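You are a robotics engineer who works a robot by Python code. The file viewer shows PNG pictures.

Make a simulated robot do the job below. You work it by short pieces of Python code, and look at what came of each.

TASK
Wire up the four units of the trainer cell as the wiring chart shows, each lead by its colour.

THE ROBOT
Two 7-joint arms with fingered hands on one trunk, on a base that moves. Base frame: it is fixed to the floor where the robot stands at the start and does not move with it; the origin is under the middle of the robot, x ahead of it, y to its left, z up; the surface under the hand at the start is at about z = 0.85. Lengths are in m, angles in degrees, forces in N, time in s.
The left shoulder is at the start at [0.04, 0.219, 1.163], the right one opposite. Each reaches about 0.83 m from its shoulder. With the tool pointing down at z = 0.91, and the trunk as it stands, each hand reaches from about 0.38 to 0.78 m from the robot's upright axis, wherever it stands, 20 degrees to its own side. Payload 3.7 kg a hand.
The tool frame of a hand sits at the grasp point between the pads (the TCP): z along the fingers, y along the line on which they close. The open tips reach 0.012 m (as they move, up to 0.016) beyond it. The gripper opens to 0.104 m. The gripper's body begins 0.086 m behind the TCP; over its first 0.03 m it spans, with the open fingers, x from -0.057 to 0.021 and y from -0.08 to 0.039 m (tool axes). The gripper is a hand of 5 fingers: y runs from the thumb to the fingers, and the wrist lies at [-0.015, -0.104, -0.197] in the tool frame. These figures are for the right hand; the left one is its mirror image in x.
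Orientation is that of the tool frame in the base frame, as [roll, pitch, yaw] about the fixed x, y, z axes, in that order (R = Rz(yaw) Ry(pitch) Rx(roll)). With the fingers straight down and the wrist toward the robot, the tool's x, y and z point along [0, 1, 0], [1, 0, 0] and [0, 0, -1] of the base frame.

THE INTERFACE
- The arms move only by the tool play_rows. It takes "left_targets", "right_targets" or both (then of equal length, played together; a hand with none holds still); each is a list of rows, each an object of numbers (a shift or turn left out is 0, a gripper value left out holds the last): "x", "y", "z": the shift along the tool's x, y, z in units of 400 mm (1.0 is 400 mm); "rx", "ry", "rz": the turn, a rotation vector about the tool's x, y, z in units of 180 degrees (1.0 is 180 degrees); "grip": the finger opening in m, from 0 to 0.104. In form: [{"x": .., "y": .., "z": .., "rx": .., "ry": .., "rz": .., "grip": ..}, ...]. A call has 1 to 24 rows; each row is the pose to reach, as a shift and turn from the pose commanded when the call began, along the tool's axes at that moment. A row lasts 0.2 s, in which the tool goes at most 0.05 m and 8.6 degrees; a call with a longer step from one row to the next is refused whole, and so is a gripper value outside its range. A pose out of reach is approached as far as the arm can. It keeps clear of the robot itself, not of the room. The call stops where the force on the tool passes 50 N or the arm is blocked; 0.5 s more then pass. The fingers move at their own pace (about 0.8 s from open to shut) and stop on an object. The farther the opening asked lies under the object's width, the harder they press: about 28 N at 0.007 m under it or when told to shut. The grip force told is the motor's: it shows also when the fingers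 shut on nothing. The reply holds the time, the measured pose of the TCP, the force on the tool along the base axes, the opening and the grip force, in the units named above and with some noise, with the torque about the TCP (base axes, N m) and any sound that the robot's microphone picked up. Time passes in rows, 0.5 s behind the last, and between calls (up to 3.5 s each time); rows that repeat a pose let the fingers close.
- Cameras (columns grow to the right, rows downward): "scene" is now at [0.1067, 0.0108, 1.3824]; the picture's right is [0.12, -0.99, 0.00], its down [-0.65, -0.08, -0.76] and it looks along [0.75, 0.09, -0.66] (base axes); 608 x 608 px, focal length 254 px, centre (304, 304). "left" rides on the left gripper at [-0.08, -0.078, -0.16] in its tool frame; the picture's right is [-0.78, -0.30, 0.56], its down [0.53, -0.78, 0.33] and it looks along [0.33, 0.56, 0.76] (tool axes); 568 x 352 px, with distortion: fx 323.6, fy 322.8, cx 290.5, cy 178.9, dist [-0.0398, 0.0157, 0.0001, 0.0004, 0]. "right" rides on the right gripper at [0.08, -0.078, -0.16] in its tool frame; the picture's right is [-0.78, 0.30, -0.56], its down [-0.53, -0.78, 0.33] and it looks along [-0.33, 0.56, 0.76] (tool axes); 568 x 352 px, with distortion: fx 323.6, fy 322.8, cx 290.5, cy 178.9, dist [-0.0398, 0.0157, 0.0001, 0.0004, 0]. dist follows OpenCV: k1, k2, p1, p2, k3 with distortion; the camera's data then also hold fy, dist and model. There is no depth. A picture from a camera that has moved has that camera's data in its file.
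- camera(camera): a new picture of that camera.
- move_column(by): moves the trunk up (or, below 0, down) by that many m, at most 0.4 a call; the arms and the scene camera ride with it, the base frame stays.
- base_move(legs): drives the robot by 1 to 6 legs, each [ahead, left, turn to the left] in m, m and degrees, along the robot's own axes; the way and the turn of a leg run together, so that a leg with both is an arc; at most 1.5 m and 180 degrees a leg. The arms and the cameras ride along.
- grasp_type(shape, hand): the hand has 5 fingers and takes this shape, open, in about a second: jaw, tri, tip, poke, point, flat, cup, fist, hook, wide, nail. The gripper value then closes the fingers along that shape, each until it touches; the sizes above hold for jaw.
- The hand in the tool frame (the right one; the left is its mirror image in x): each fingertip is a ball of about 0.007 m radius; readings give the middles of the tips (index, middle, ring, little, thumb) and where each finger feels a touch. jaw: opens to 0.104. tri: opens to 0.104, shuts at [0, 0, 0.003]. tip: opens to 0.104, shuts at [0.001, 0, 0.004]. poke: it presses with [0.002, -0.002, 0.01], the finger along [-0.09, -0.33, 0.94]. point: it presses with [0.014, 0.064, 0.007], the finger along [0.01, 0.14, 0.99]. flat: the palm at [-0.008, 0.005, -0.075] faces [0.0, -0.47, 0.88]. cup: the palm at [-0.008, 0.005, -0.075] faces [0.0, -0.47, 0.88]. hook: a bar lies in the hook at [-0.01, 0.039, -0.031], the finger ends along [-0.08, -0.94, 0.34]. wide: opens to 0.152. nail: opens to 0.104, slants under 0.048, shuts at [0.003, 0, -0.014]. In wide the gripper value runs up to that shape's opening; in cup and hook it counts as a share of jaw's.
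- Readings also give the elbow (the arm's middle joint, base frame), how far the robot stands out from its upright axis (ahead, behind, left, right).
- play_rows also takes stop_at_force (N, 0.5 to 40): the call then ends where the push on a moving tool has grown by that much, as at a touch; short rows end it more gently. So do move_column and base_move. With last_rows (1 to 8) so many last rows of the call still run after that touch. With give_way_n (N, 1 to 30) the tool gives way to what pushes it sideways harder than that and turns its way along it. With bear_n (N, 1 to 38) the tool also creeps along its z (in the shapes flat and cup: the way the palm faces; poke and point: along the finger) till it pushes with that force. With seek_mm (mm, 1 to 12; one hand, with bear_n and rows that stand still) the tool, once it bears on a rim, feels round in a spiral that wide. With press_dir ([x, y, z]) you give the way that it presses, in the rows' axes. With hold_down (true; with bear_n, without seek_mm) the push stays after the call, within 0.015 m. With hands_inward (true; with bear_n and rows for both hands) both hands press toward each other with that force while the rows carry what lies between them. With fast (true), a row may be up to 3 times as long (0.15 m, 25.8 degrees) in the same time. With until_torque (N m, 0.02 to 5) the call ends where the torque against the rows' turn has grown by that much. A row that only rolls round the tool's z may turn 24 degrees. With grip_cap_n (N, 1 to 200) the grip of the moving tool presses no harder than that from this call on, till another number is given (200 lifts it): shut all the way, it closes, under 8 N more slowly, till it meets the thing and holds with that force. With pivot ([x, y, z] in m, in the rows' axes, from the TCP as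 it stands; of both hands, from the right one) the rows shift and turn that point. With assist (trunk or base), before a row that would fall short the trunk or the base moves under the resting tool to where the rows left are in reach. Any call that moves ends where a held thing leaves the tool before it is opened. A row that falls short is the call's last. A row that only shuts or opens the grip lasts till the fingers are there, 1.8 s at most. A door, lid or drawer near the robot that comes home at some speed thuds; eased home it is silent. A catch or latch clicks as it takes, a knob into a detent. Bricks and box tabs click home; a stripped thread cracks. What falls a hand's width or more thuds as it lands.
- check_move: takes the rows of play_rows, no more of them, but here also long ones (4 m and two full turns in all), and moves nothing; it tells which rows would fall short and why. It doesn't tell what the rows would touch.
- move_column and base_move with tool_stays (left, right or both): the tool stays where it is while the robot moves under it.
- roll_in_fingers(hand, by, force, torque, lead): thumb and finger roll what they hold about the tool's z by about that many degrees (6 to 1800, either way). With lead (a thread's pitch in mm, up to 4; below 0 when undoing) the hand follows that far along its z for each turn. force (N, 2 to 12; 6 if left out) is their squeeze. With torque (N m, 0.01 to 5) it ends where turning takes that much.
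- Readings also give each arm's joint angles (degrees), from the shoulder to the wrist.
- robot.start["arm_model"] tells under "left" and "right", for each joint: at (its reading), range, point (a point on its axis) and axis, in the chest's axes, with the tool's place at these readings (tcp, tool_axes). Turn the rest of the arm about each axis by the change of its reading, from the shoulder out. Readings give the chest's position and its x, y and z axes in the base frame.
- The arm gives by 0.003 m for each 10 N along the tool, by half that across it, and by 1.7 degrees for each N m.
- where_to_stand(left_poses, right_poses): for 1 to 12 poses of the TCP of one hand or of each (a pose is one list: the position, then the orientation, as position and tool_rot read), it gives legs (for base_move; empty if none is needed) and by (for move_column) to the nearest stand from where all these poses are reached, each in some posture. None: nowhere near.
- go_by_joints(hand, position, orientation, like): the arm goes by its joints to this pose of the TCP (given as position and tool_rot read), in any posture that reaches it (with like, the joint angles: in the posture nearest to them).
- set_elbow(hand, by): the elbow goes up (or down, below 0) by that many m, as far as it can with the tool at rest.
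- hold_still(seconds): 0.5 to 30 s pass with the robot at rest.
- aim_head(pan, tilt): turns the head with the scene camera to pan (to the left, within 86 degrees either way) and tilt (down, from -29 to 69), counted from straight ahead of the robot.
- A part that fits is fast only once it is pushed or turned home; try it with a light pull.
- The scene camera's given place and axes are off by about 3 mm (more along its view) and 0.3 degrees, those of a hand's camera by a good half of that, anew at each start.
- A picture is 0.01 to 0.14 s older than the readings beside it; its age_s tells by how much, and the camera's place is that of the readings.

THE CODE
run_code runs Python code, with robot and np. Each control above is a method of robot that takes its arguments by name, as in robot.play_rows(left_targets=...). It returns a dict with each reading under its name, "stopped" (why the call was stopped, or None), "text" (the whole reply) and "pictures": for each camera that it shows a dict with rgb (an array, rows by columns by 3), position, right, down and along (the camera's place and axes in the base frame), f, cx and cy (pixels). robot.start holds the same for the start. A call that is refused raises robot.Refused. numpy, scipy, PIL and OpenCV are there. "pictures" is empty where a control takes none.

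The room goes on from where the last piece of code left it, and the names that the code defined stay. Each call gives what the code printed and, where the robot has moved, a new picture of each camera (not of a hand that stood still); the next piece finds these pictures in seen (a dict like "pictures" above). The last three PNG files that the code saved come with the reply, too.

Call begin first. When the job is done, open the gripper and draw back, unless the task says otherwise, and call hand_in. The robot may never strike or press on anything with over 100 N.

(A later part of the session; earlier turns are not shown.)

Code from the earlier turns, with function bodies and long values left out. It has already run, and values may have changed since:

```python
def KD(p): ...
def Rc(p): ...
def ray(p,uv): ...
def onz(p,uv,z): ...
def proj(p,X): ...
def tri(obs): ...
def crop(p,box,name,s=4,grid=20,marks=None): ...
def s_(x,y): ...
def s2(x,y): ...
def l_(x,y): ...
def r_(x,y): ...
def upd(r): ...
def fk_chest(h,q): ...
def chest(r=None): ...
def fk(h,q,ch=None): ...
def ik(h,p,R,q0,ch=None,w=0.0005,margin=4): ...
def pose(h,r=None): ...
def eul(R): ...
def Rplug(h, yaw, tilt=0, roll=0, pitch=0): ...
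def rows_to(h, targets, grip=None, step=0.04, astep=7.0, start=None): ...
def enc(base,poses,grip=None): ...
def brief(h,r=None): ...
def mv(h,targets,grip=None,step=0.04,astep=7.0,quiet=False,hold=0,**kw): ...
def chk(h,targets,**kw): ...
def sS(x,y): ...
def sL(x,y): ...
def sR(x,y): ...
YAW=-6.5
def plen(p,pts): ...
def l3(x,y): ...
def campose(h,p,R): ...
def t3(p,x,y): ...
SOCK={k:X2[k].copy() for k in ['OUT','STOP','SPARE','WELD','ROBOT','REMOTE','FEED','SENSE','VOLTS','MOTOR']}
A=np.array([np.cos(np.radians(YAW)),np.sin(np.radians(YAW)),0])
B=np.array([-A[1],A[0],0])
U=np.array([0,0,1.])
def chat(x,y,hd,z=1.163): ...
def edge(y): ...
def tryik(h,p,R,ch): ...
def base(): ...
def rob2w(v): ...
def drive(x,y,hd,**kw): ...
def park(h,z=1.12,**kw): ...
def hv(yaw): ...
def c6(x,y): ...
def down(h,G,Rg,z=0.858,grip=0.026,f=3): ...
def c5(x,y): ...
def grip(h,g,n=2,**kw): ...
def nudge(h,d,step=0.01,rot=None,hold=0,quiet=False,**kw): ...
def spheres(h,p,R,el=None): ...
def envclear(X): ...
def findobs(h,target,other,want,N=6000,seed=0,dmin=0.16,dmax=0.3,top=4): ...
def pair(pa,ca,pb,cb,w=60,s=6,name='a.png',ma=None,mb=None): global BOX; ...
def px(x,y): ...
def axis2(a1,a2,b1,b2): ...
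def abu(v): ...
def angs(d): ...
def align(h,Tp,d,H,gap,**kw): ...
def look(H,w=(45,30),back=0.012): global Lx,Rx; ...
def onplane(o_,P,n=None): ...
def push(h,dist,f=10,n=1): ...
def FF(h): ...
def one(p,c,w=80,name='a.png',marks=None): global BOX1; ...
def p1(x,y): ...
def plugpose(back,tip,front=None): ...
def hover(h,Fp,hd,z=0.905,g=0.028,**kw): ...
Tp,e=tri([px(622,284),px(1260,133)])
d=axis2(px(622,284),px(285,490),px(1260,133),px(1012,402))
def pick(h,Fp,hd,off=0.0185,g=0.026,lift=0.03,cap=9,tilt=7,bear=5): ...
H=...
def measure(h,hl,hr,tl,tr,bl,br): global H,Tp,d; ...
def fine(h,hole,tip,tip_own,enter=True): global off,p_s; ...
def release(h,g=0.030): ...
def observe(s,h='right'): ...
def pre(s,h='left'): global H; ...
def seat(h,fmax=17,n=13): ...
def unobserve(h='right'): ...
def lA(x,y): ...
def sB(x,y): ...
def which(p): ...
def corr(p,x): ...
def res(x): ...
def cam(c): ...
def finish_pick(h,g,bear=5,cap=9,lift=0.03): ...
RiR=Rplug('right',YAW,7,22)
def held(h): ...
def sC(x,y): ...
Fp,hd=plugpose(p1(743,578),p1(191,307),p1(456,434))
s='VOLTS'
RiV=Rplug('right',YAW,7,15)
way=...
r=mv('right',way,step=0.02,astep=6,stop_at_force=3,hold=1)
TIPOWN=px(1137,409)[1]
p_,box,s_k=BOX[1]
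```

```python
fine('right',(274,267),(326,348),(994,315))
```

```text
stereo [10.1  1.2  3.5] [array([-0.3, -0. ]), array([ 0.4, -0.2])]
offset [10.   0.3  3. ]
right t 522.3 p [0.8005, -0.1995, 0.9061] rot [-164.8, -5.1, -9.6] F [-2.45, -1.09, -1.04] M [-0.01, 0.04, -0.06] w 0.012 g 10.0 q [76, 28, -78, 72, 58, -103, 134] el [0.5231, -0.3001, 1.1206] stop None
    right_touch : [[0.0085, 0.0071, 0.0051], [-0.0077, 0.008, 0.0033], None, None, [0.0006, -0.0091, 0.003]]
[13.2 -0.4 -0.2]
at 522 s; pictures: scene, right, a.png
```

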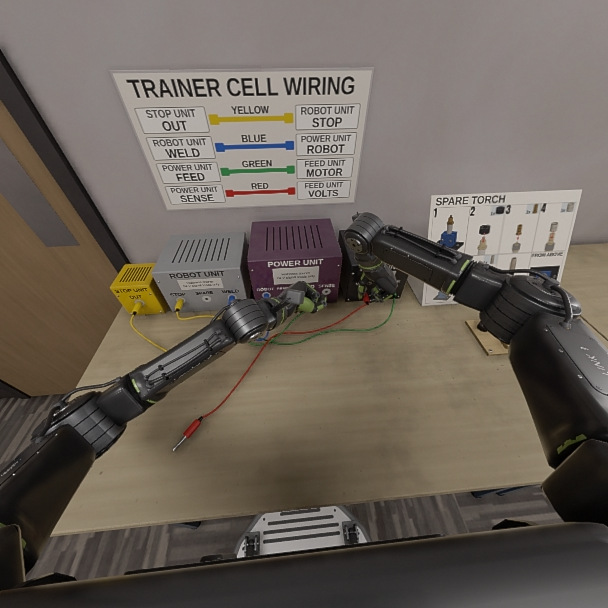

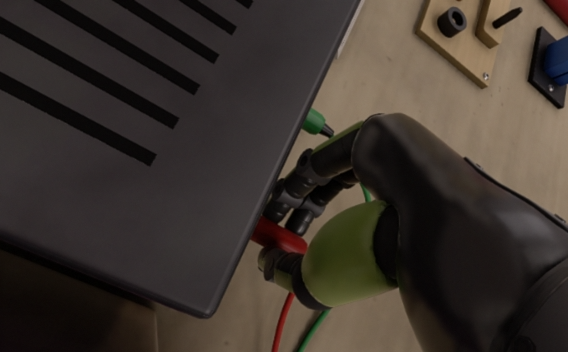

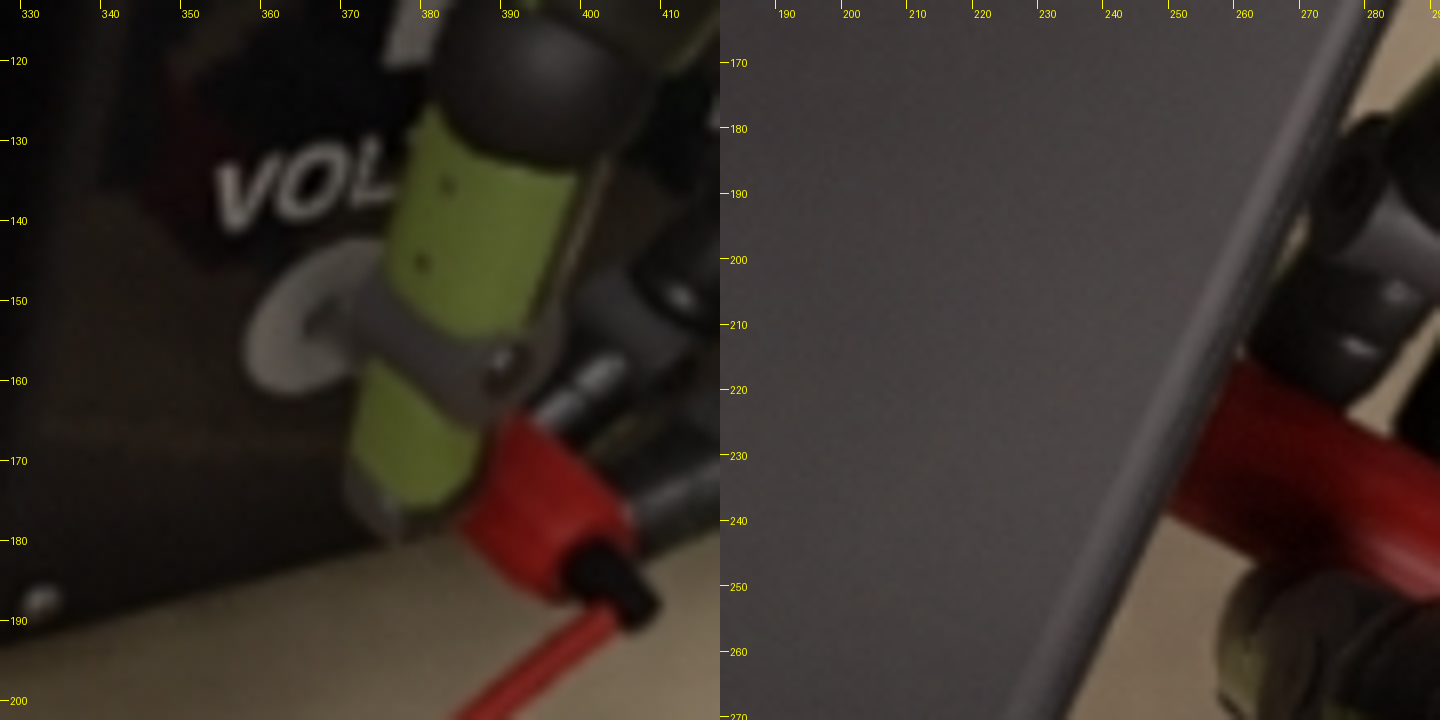

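```python
nudge('right',-0.0005*B-0.0005*U,quiet=True)
sn=seat('right')
if sn: release('right',g=0.028)
else: look(H,back=0.01,w=(45,55))
```

```text
right t 523.7 p [0.8005, -0.2, 0.9061] rot [-164.8, -5.1, -9.6] F [-3.82, -0.76, -0.38] M [-0.01, -0.01, -0.03] w 0.0094 g 23.1 q [76, 28, -78, 72, 58, -103, 134] el [0.5219, -0.2996, 1.12] stop None
    right_touch : [[0.0082, 0.0081, 0.0051], [-0.0068, 0.0063, 0.003], None, None, [-0.0006, -0.0081, 0.0038]]
   tips [[0.0083, 0.0122, 0.0043], [-0.0069, 0.0124, 0.0029]] [0.0006, -0.0121, 0.0036]
travel [15.2 -1.1 -1. ] F [-4.4447 -1.2713  0.37  ] w 0.0089 None None
travel [18.5 -2.4 -0.5] F [-5.2838 -1.3267 -1.02  ] w 0.0089 None None
travel [20.5 -1.7  0.3] F [-6.5009 -0.8916 -0.84  ] w 0.0092 None None
travel [22.  -1.2 -0.6] F [-7.9339 -1.0348  0.14  ] w 0.0092 None None
travel [24.4 -2.7 -1.2] F [-11.6199  -1.1025  -1.13  ] w 0.0092 None None
travel [29.2 -0.9 -1.3] F [-11.5593  -2.253   -1.5   ] w 0.0097 None None
travel [31.2 -1.2 -0.8] F [-11.0029  -1.3945   0.26  ] w 0.0092 None None
travel [33.6 -1.5 -0.9] F [-10.9415  -1.2265   0.29  ] w 0.0092 None snap
travel [35.2 -1.3 -0.3] F [-11.3759  -1.4773   0.07  ] w 0.0092 None None
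travel [36.3 -2.7 -0.5] F [-13.6082  -1.319   -0.51  ] w 0.0093 None None
snap True [[0.0084, 0.0065, 0.0048], [-0.0099, 0.0073, 0.004], None, None, [-0.0014, -0.0084, 0.0037]]
right t 538.8 p [0.8222, -0.2035, 0.9049] rot [-164.8, -4.8, -9.3] F [-0.94, -0.52, 0.14] M [-0.02, -0.01, 0.03] w 0.0286 g 0.1 q [77, 25, -78, 64, 57, -101, 129] el [0.5327, -0.2819, 1.122] stop None
   tips [[0.0074, 0.0209, 0.0041], [-0.0091, 0.0213, 0.0033]] [-0.0008, -0.0219, 0.0027]
right t 541.4 p [0.7506, -0.2049, 0.9595] rot [-164.8, -5.1, -9.6] F [0.1, 0.3, 0.5] M [0.02, 0.07, 0.02] w 0.0284 g 0.0 q [85, 37, -85, 89, 69, -107, 142] el [0.4982, -0.344, 1.1677] stop None
at 541 s; pictures: scene, right, a.png
```

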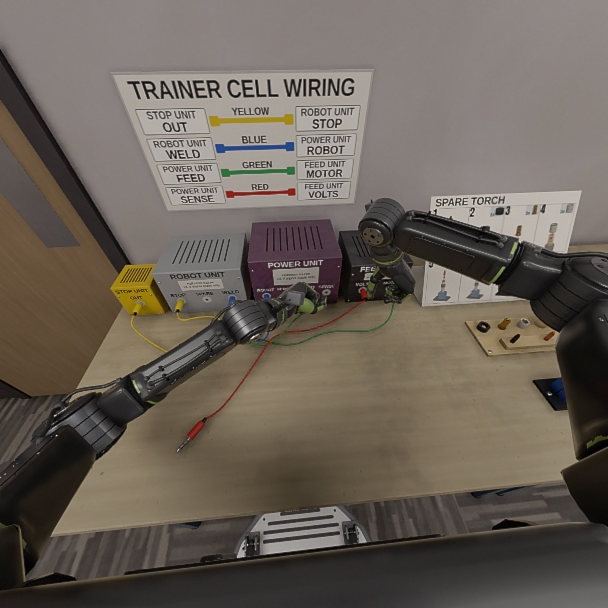

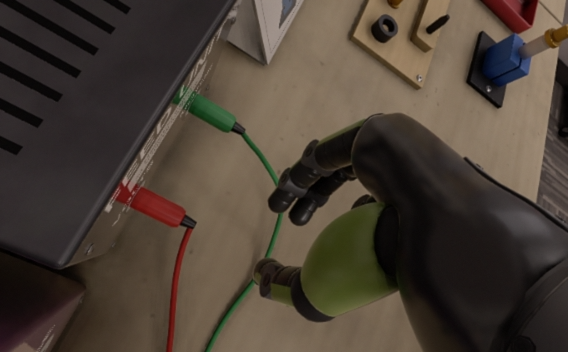

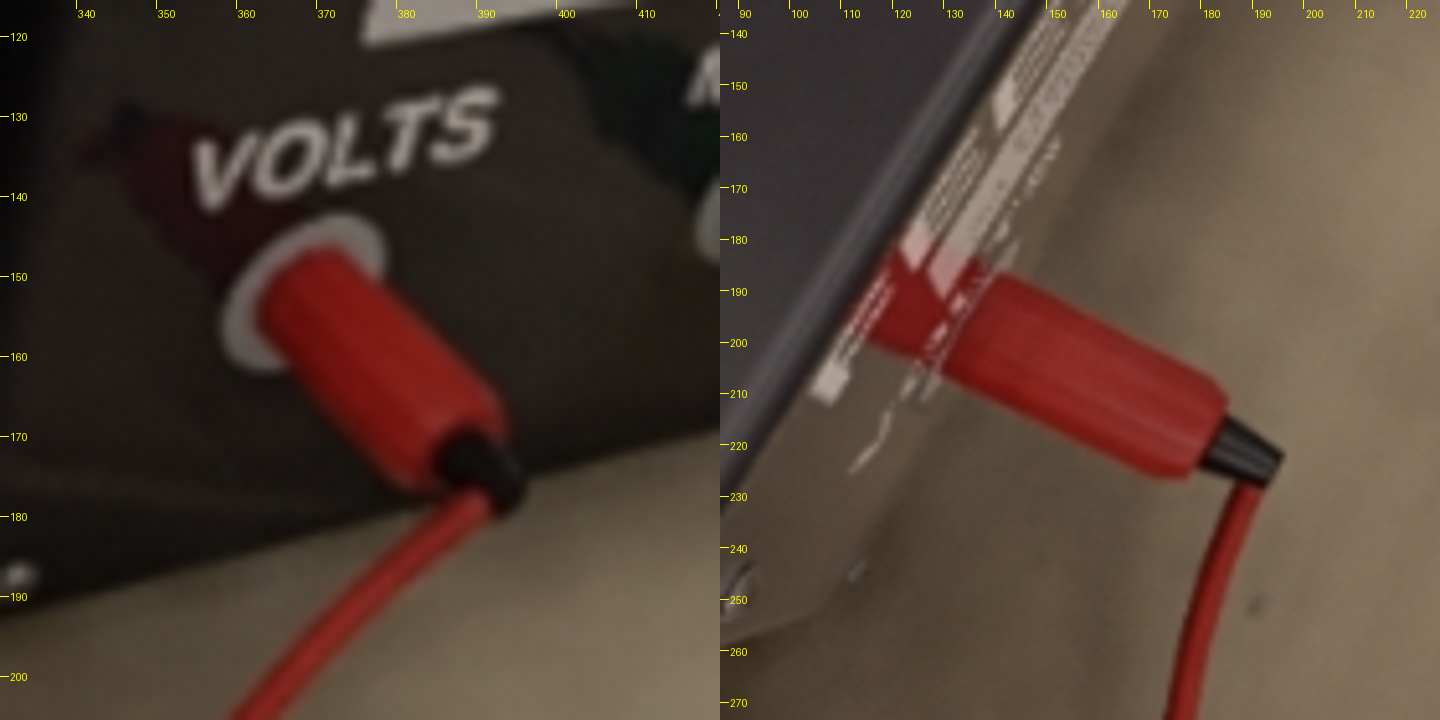

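```python
unobserve('left')
mv('left',(rob2w([0.38,0.36,1.08]),Rplug('left',base()[2]-100,0,0)))
mv('right',[(np.array([0.69,-0.17,0.99]),Rplug('right',15,7,15)),(np.array([0.64,-0.05,0.98]),Rplug('right',85,7))],hold=1)
drive(0.18,0.17,-3)
Sx=cam('scene');crop(Sx,(180,250,440,460),'b.png',4.5)
```

```text
left t 544.3 p [0.6789, 0.2359, 1.0996] rot [-179.9, 9.9, 83.6] F [0.4, 0.0, -1.1] M [0.02, -0.01, 0.01] w 0.0001 g 0.1 q [73, 58, -44, 131, 72, -97, 66] el [0.5138, 0.539, 1.1448] stop None
left t 546.3 p [0.6591, 0.4023, 1.0815] rot [179.8, 0.1, 73.9] F [0.1, 0.0, -0.5] M [0.0, 0.0, -0.01] w 0.0001 g 0.1 q [57, 97, -39, 128, 89, -68, 26] el [0.3317, 0.6161, 1.213] stop None
right t 550.3 p [0.64, -0.0507, 0.979] rot [180.0, -7.0, 84.9] F [0.2, -0.5, 0.3] M [-0.01, -0.04, 0.01] w 0.0284 g 0.1 q [85, 44, -87, 134, 50, -85, 91] el [0.4748, -0.3677, 1.1651] stop None
base [0.178, 0.1673, -3.5] None 552.1
at 552 s; pictures: scene, right, left, b.png
```

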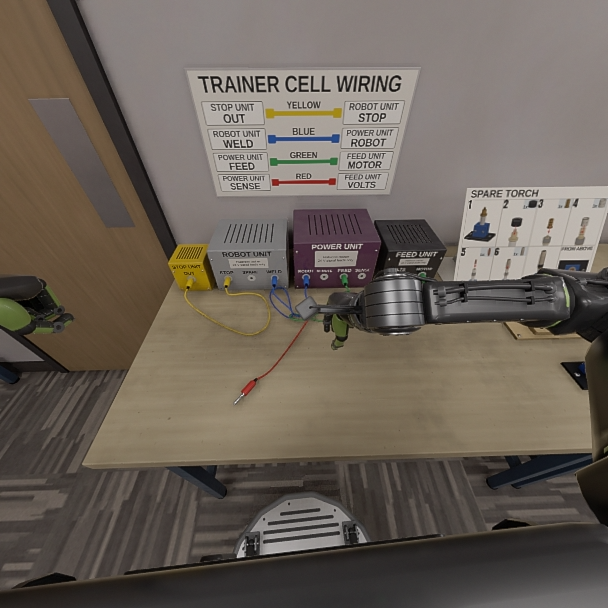

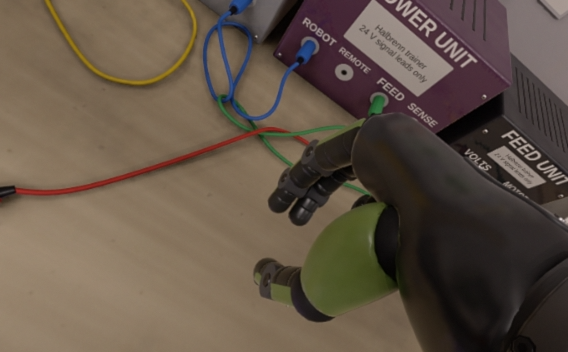

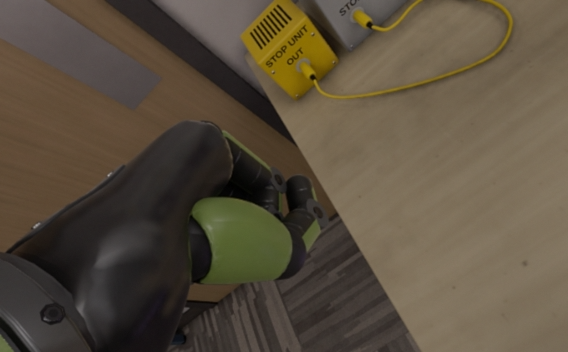

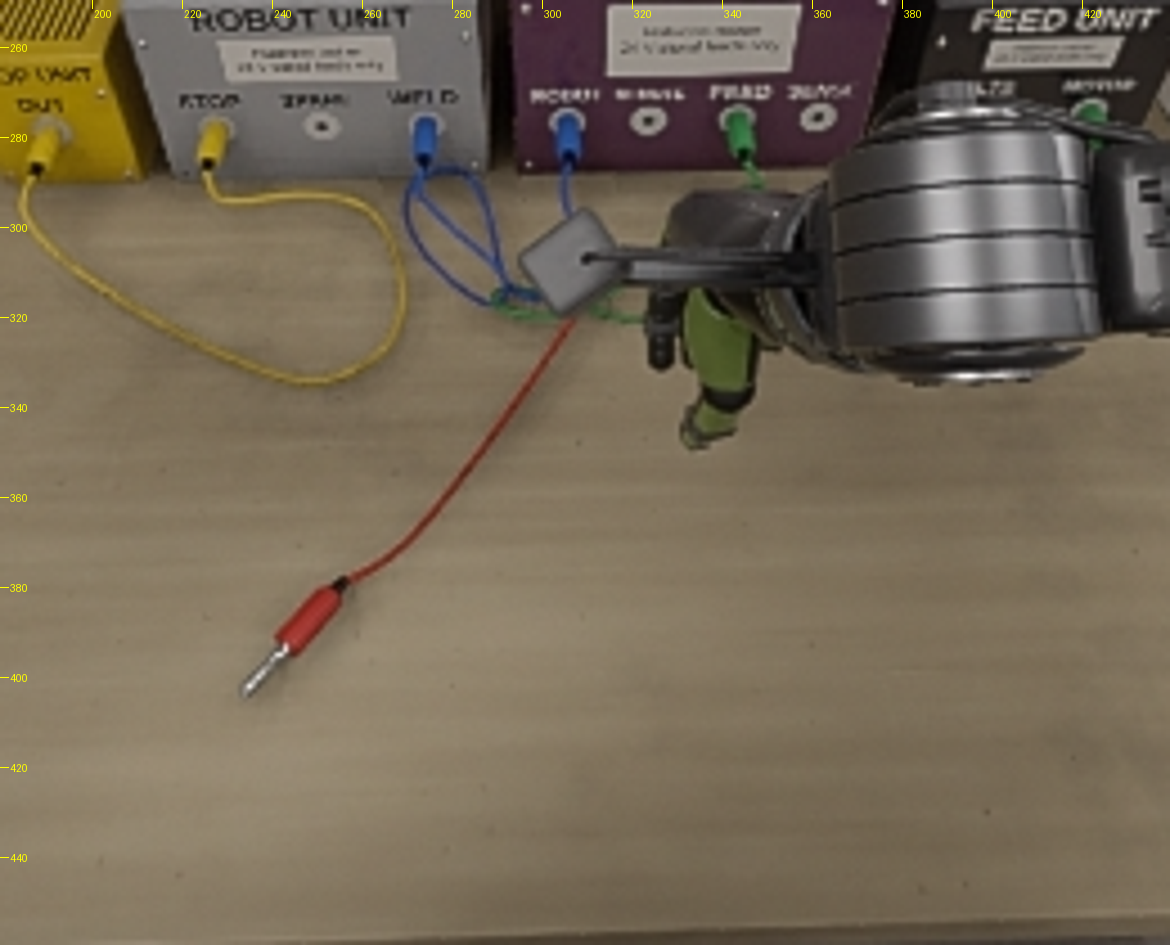

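```python
def sD(x,y): return (Sx,(180+x/4.5-.5,250+y/4.5-.5))
Fp,hd=plugpose(sD(334,592),sD(243,696),sD(286,648))
way=[(np.array([0.58,0.15,0.97]),Rplug('right',120,7)),(np.r_[(Fp-0.03*hv(hd))[:2],0.95],Rplug('right',hd,8))]
chk('right',way+[(Fp-0.017*hv(hd)+0.004*U,Rplug('right',hd,7))])
mv('right',way)
hover('right',Fp,hd)
```

```text
front [0.5465 0.2563 0.858 ] hd 137.6 len 0.0639
every row is in reach
right fingertips at the last pose, as now bent (base frame): [[0.567, 0.265, 0.86], [0.58, 0.253, 0.858], [0.578, 0.217, 0.914], [0.586, 0.208, 0.92], [0.544, 0.228, 0.86]]
right t 554.1 p [0.5688, 0.234, 0.95] rot [-179.9, -8.1, 137.7] F [0.3, -0.2, 0.0] M [0.01, 0.01, -0.01] w 0.0284 g 0.0 q [83, 22, -90, 114, 62, -58, 50] el [0.5001, -0.1639, 1.1456] stop None
right t 554.8 p [0.5683, 0.2373, 0.9066] rot [-180.0, -8.3, 137.6] F [0.7, 0.3, -0.8] M [0.0, 0.02, 0.01] w 0.0284 g 0.1 q [78, 21, -93, 112, 55, -55, 50] el [0.4977, -0.1633, 1.1188] stop None
at 555 s; pictures: scene, right, a.png
```

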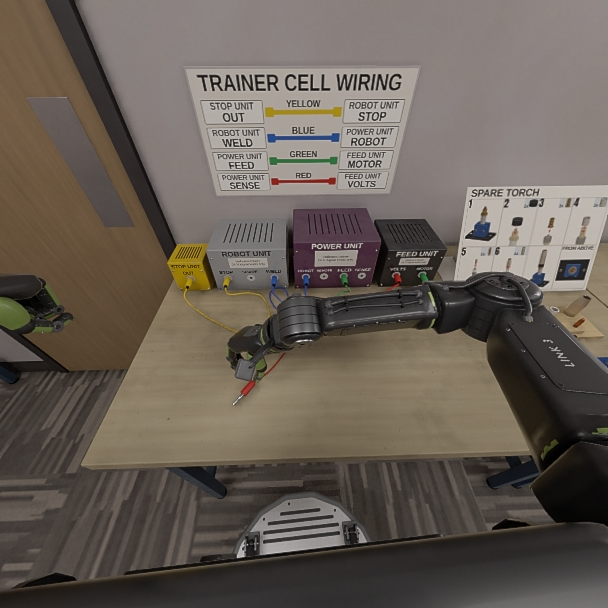

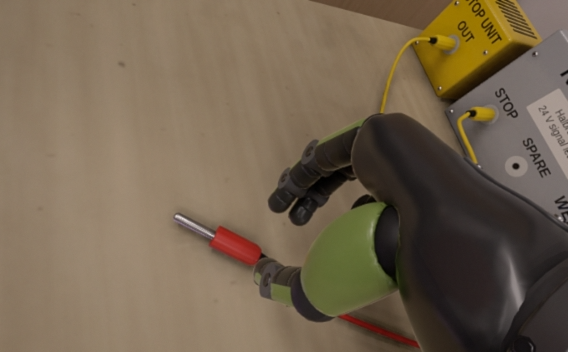

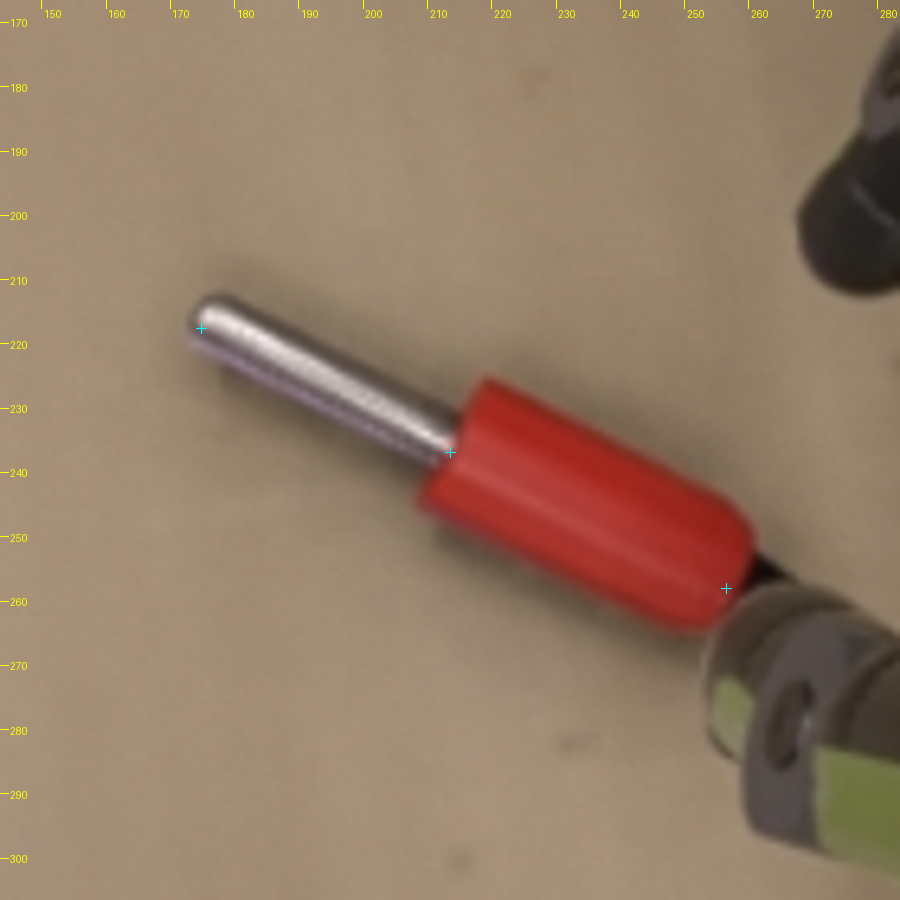

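```python
Fp,hd=plugpose(p1(738,582),p1(189,314),p1(451,441))
pick('right',Fp,hd,off=0.0175,cap=10,lift=0.02)
s='SENSE'
if held('right'):
    r=mv('right',[(np.array([0.585,0.19,0.91]),Rplug('right',115,7)),(np.array([0.59,0.12,0.92]),Rplug('right',75,7,8))],step=0.02,astep=6)
if held('right'):
    drive(0.25,0.14,-3);brief('right')
    way=[(np.array([0.70,-0.02,0.925]),Rplug('right',25,7,18)),(np.array([0.745,-0.115,0.92]),RiR),(SOCK[s]-0.095*A+0.008*U,RiR)]
    chk('right',way+[(SOCK[s]-0.015*A,RiR)])
    r=mv('right',way,step=0.02,astep=6,stop_at_force=3,hold=1)
    Sx=cam('scene');crop(Sx,(250,250,470,400),'b.png',5)
```

```text
front [0.5469 0.2575 0.858 ] hd 137.9 len 0.0658
xy err [0.0001 0.0007 0.    ]
right t 557.8 p [0.5614, 0.2464, 0.8635] rot [179.7, -6.7, 137.7] F [0.6, -0.2, 2.0] M [0.0, -0.05, -0.02] w 0.0273 g 0.1 q [73, 19, -97, 110, 46, -54, 53] el [0.4958, -0.1537, 1.0906] stop stopped in row 8 (right hand): the force on the tool changed by as much as was asked; the commanded pose now lies on the row's line, as far along as the tool got
    right_touch : [None, [-0.0127, 0.018, 0.0114], None, None, None]
    stopped in row 8 (right hand) : the force on the tool changed by as much as was asked; the commanded pose now lies on the row's line, as far along as the tool got
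right t 560.5 p [0.5609, 0.2464, 0.8622] rot [179.5, -6.7, 137.9] F [0.65, 0.73, 3.9] M [-0.02, -0.06, 0.0] w 0.0129 g 10.6 q [73, 19, -97, 110, 46, -54, 53] el [0.4935, -0.149, 1.0939] stop None
    right_touch : [[0.0079, 0.0047, 0.0039], [-0.0104, 0.0075, 0.0059], None, None, [0.0002, -0.0098, 0.0027]]
right t 561.5 p [0.5612, 0.2458, 0.88] rot [179.8, -6.7, 137.7] F [-0.1, 0.3, -1.1] M [0.0, 0.03, -0.02] w 0.0128 g 9.9 q [74, 19, -95, 111, 48, -55, 53] el [0.4992, -0.1515, 1.1007] stop None
    right_touch : [[0.0079, 0.0047, 0.0035], [-0.0087, 0.0065, 0.0031], None, None, [-0.0012, -0.0101, 0.0027]]
[[0.0081, 0.0104, 0.0036], [-0.0087, 0.0111, 0.003], [-0.0255, -0.0047, -0.0663], [-0.0364, -0.0052, -0.0699], [-0.0003, -0.0154, 0.0023]]
right t 564.2 p [0.5901, 0.1191, 0.9198] rot [-171.8, -6.8, 74.3] F [0.0, -0.2, -0.7] M [0.02, 0.03, -0.01] w 0.0128 g 9.9 q [73, 27, -85, 121, 46, -96, 104] el [0.4822, -0.1918, 1.1004] stop None
    right_touch : [[0.0078, 0.0054, 0.004], [-0.0088, 0.0055, 0.0033], None, None, [0.0002, -0.0102, 0.003]]
base [0.2553, 0.1431, -2.5] None 565.8
right t 565.8 p [0.6623, 0.095, 0.919] rot [-171.9, -7.0, 74.8] F [-0.1, 0.3, 0.9] M [0.0, 0.01, -0.01] w 0.0114 g 9.7 q [73, 27, -85, 121, 46, -96, 104] el [0.5555, -0.2185, 1.104] stop None
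    right_touch : [[0.0088, 0.0051, 0.0039], [-0.0094, 0.006, 0.0035], None, None, [0.0006, -0.0104, 0.003]]
every row is in reach
right fingertips at the last pose, as now bent (base frame): [[0.843, -0.105, 0.898], [0.825, -0.103, 0.896], [0.8, -0.111, 0.964], [0.787, -0.11, 0.966], [0.836, -0.08, 0.907]]
right t 576.6 p [0.7562, -0.0873, 0.9127] rot [-157.8, -6.4, -9.0] F [-0.3, -0.1, -0.4] M [0.01, 0.0, 0.02] w 0.011 g 9.3 q [72, 39, -76, 96, 64, -104, 149] el [0.52, -0.2727, 1.1178] stop None
    right_touch : [[0.0081, 0.0047, 0.0033], [-0.0093, 0.0055, 0.0028], None, None, [-0.0016, -0.0099, 0.0028]]
at 577 s; pictures: scene, right, left, a.png, b.png
```

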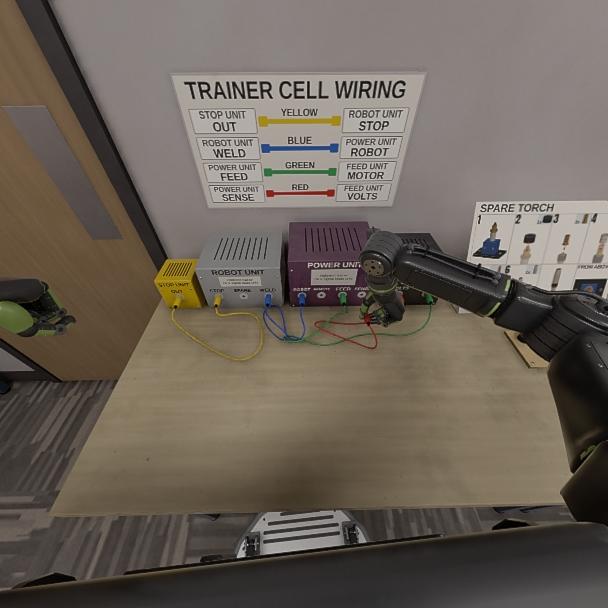

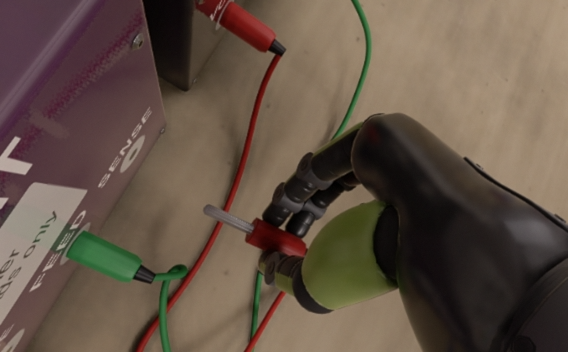

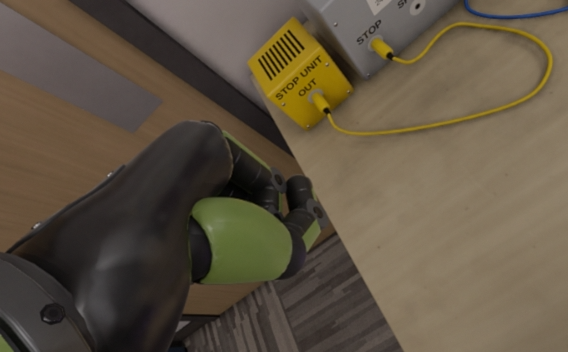

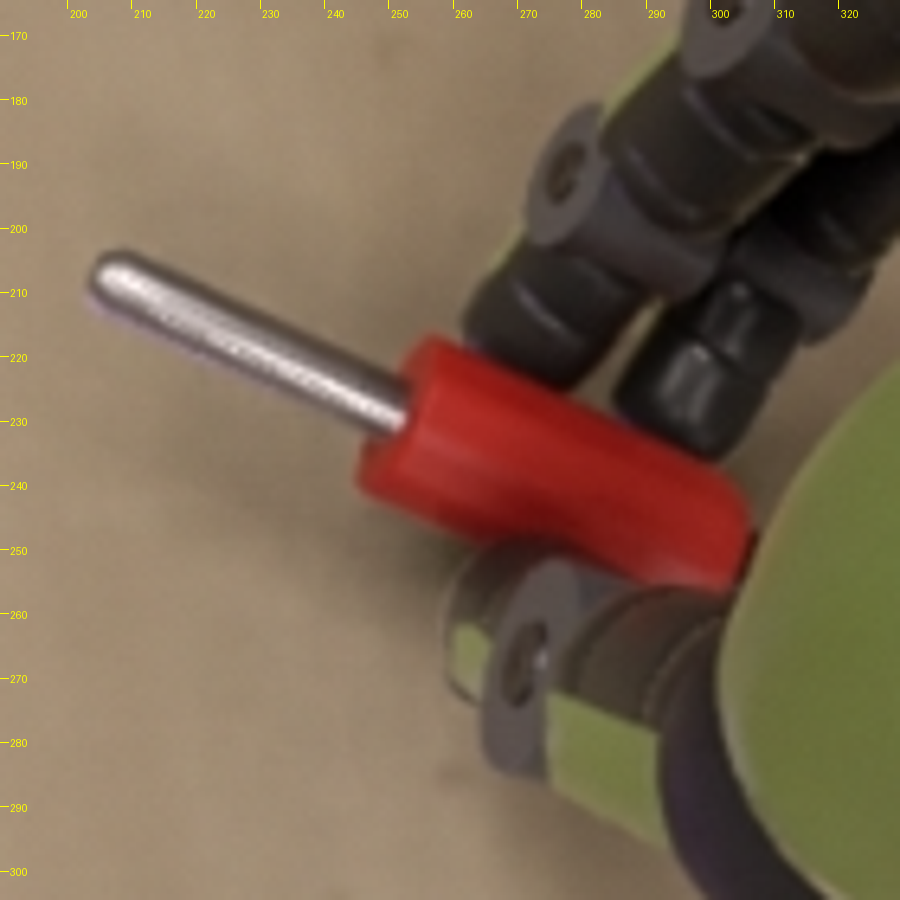

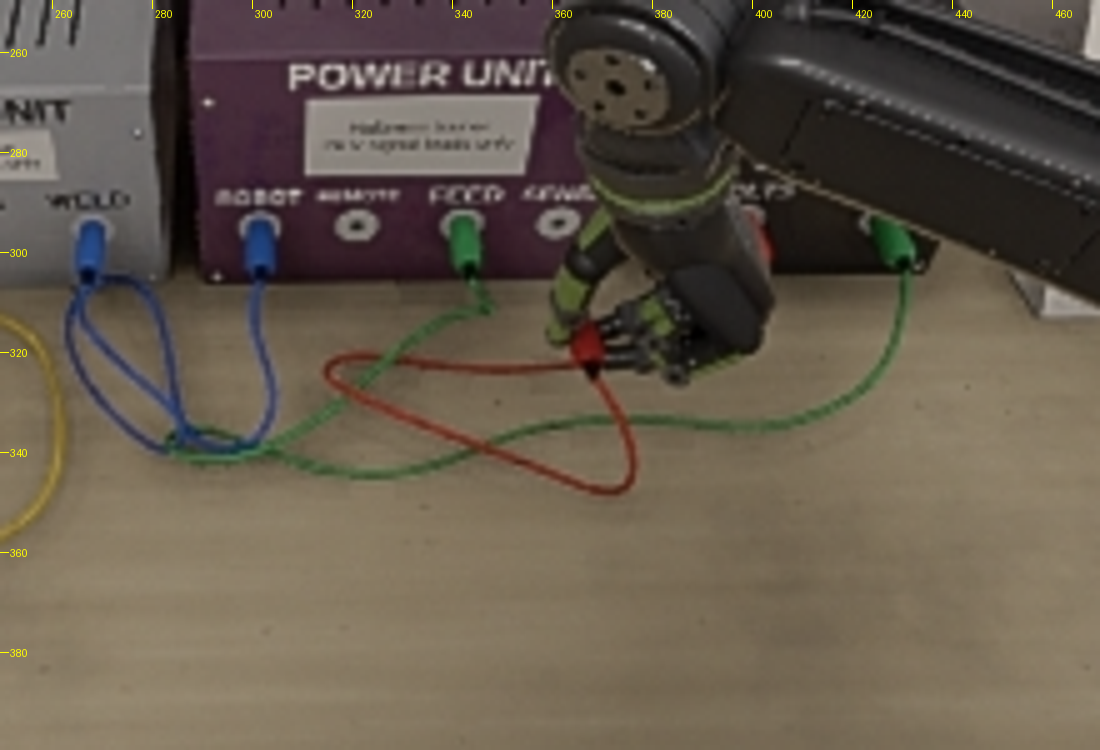

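```python
mv('left',(np.array([0.64,0.33,1.06]),Rplug('left',-100,15)),quiet=True)
observe(s,'left');pre(s,'right')
```

```text
left t 581.8 p [0.7571, 0.0454, 0.943] rot [164.4, 42.6, 67.4] F [0.8, 0.5, -0.6] M [0.0, -0.03, 0.0] w 0.0001 g 0.0 q [44, 25, -58, 104, 32, -45, 70] el [0.5251, 0.466, 0.9835] stop None
    right_touch : [[0.008, 0.0048, 0.0038], [-0.0096, 0.0061, 0.003], None, None, [-0.0007, -0.0096, 0.003]]
at 582 s; pictures: scene, left, a.png
```

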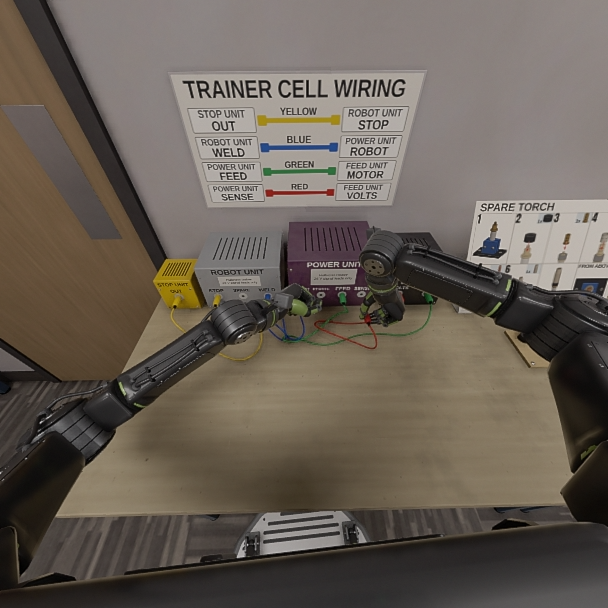

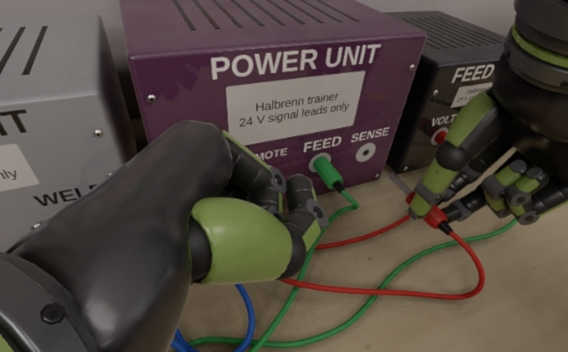

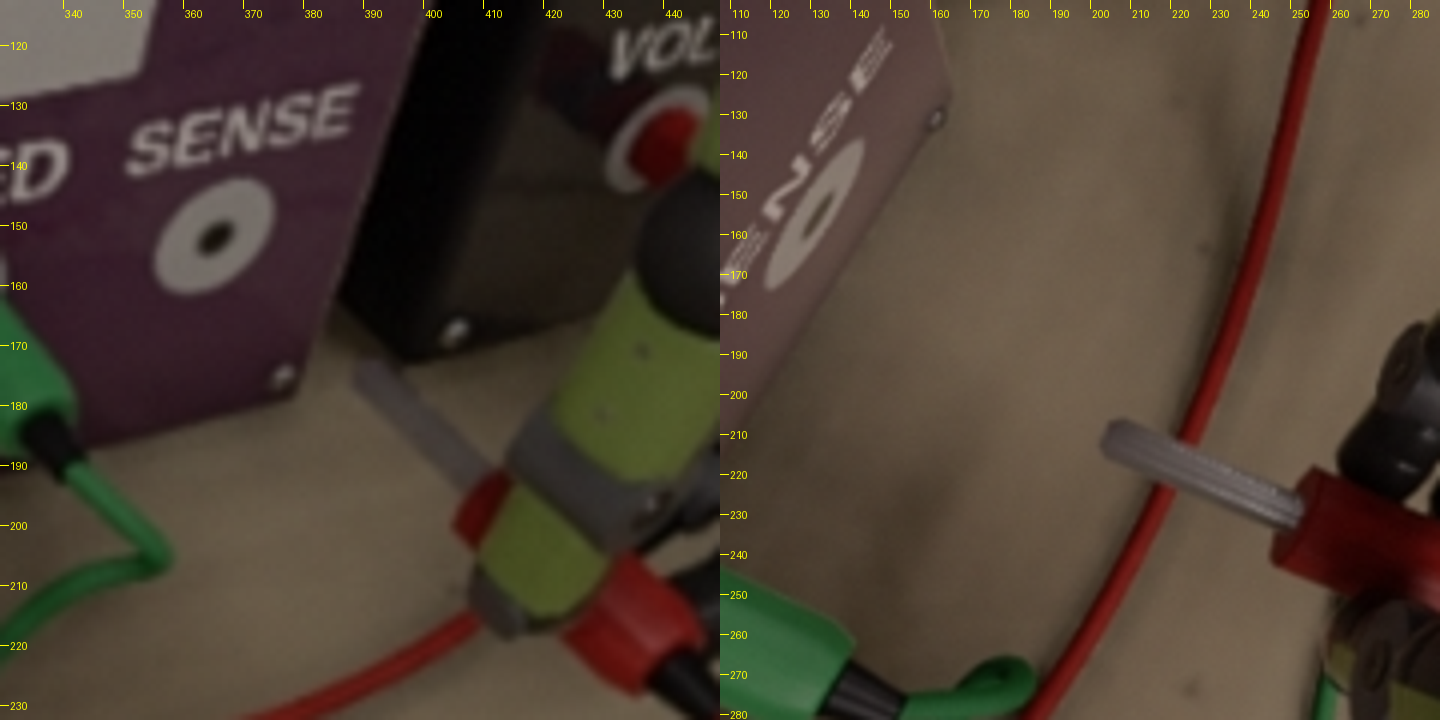

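```python
measure('right',(216,238),(816,216),(372,378),(1121,440),(478,484),(1296,514))
TIPOWN=px(1121,440)[1];print(TIPOWN)
align('right',Tp,d,H,0.010)
look(H,back=0.018,w=(35,50))
p_,box,s_k=BOX[1];print('own tip in crop',720+(TIPOWN[0]+.5-box[0])*s_k,(TIPOWN[1]+.5-box[1])*s_k)
```

```text
hole [ 0.851  -0.0986  0.8986] [array([0.1, 0. ]), array([-0.3,  0. ])]
tip [ 0.8011 -0.0846  0.9101] [array([0.7, 0.2]), array([-1.1,  0.3])] [ 51.3  -8.3 -11.5]
(np.float64(-1.9), np.float64(4.0))
in tool [ 0.0442 -0.0059  0.0112] [ 0.9914 -0.0982  0.0866]
(np.float64(207.75), np.float64(211.5))
right t 584.0 p [0.7948, -0.0959, 0.903] rot [-158.2, -2.7, -13.8] F [0.4, -0.2, -0.6] M [0.03, 0.0, 0.0] w 0.0114 g 9.8 q [74, 33, -75, 80, 64, -104, 144] el [0.5426, -0.2479, 1.1169] stop None
    right_touch : [[0.0085, 0.0047, 0.0045], [-0.0088, 0.006, 0.0028], None, None, [-0.0002, -0.0096, 0.0027]]
own tip in crop 995.4000000000001 352.8
at 584 s; pictures: scene, right, a.png
```

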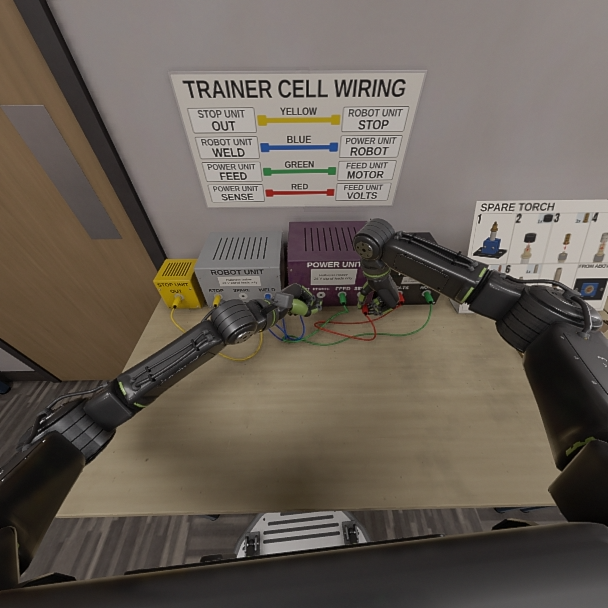

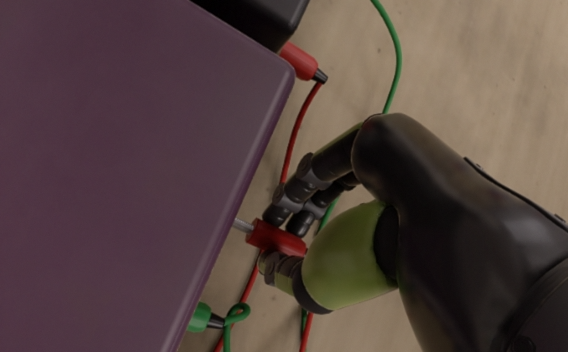

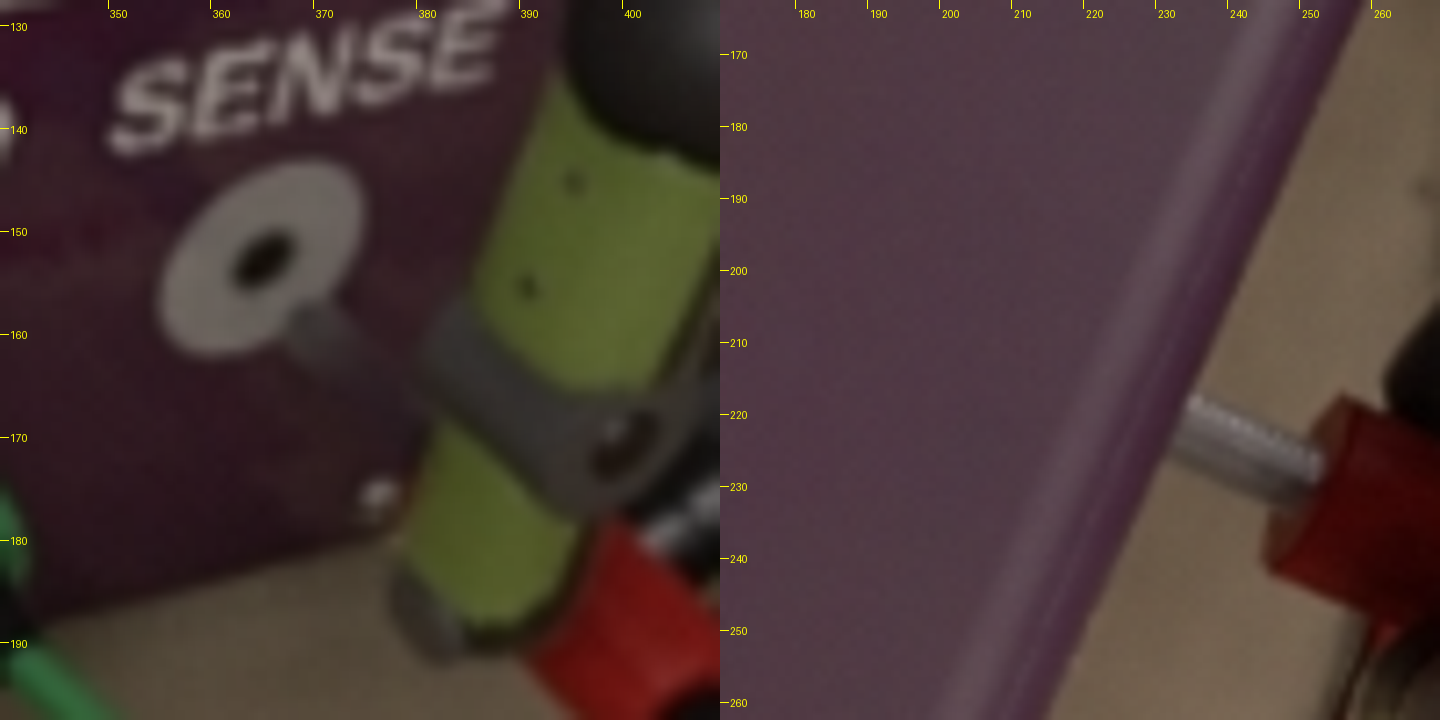

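```python
fine('right',(265,260),(314,331),(995,353))
```

```text
stereo [11.6 -1.6 -0.1] [array([-0.3, -0. ]), array([ 0.4, -0.2])]
offset [10.8 -1.1  1. ]
right t 586.6 p [0.813, -0.0985, 0.9044] rot [-158.2, -2.7, -13.8] F [-1.6, -0.16, 0.34] M [-0.05, 0.03, -0.01] w 0.0109 g 10.2 q [75, 30, -75, 74, 64, -103, 141] el [0.5475, -0.2342, 1.1169] stop None
    right_touch : [[0.0076, 0.0053, 0.005], [-0.0104, 0.0057, 0.0027], None, None, [-0.0008, -0.0101, 0.0028]]
[13.8  0.9 -0.6]
at 587 s; pictures: scene, right, a.png
```

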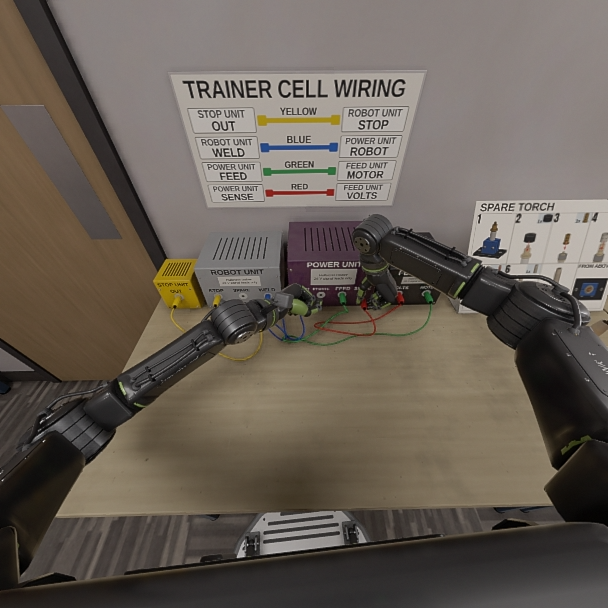

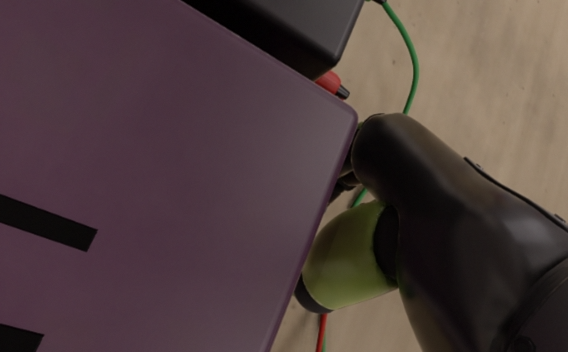

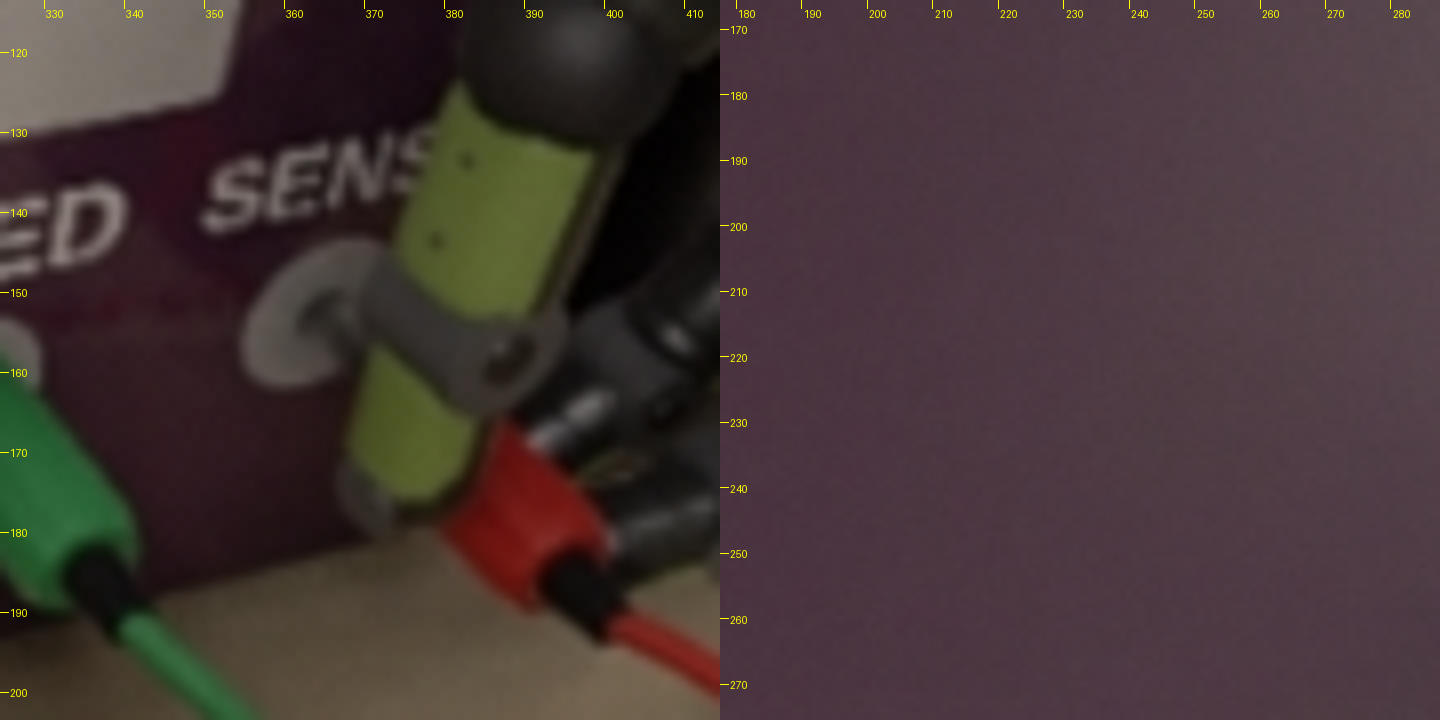

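```python
nudge('right',[0,0,-0.0001],rot=-2.0*B,hold=2)
sn=seat('right')
if sn: release('right',g=0.027)
else: look(H,back=0.01,w=(45,55))
```

```text
right t 587.3 p [0.8133, -0.0984, 0.9045] rot [-158.0, -4.6, -13.9] F [-1.86, -0.06, -0.42] M [0.02, 0.02, -0.06] w 0.0108 g 10.2 q [75, 32, -77, 76, 64, -101, 143] el [0.5443, -0.2425, 1.1178] stop None
    right_touch : [[0.0086, 0.004, 0.0036], [-0.0094, 0.0068, 0.0031], None, None, [-0.0007, -0.0102, 0.002]]
right t 588.2 p [0.8134, -0.0986, 0.9033] rot [-158.0, -4.5, -13.9] F [-1.81, -0.74, -0.67] M [0.03, 0.06, -0.02] w 0.0081 g 23.7 q [75, 32, -77, 76, 64, -101, 143] el [0.5485, -0.2393, 1.12] stop None
    right_touch : [[0.0086, 0.0044, 0.0031], [-0.0085, 0.0056, 0.0036], None, None, [-0.0014, -0.0105, 0.0037]]
   tips [[0.0102, 0.0087, 0.0047], [-0.0092, 0.0112, 0.0043]] [-0.0011, -0.0148, 0.0028]
travel [15.7  0.6 -1. ] F [-3.8095 -0.9272 -0.11  ] w 0.0067 None None
travel [19.  -0.6 -0.1] F [-3.1504 -0.8823 -0.4   ] w 0.0067 None None
travel [20.7 -1.5 -0.2] F [-4.0769 -0.8772 -0.01  ] w 0.0067 None None
travel [23.4 -0.6 -1. ] F [-8.91  -0.683  0.3  ] w 0.0065 None None
travel [23.6  0.1 -1.2] F [-11.4643  -1.8497   0.11  ] w 0.0066 None None
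travel [29.8  0.3 -0.6] F [-9.0387 -1.2311  0.53  ] w 0.0066 None None
travel [32.2 -0.8 -0.8] F [-8.8603 -0.6774  0.59  ] w 0.0066 None None
travel [35.1 -2.  -1.6] F [-9.6437 -0.515   0.57  ] w 0.0066 None snap
travel [35.3 -1.9 -1.2] F [-12.0591  -1.223    0.21  ] w 0.0062 None None
travel [35.6 -2.  -1.3] F [-16.2792  -1.0194   1.84  ] w 0.0062 None None
snap True [[0.0095, 0.0038, 0.0054], [-0.0089, 0.0064, 0.0042], None, None, [-0.0017, -0.0104, 0.0041]]
right t 603.4 p [0.8328, -0.1036, 0.9046] rot [-158.1, -4.3, -13.7] F [-0.42, 0.41, 0.19] M [-0.04, 0.01, 0.03] w 0.0276 g 0.0 q [76, 29, -76, 69, 63, -100, 138] el [0.555, -0.2267, 1.1247] stop None
   tips [[0.0093, 0.0206, 0.0042], [-0.0091, 0.02, 0.0031]] [0.0002, -0.0219, 0.0038]
right t 605.9 p [0.7618, -0.1065, 0.9569] rot [-158.2, -4.4, -13.7] F [0.0, -1.2, 0.1] M [-0.02, 0.01, -0.04] w 0.0276 g 0.1 q [79, 40, -76, 92, 70, -108, 150] el [0.5232, -0.2765, 1.1451] stop None
at 606 s; pictures: scene, right, a.png
```

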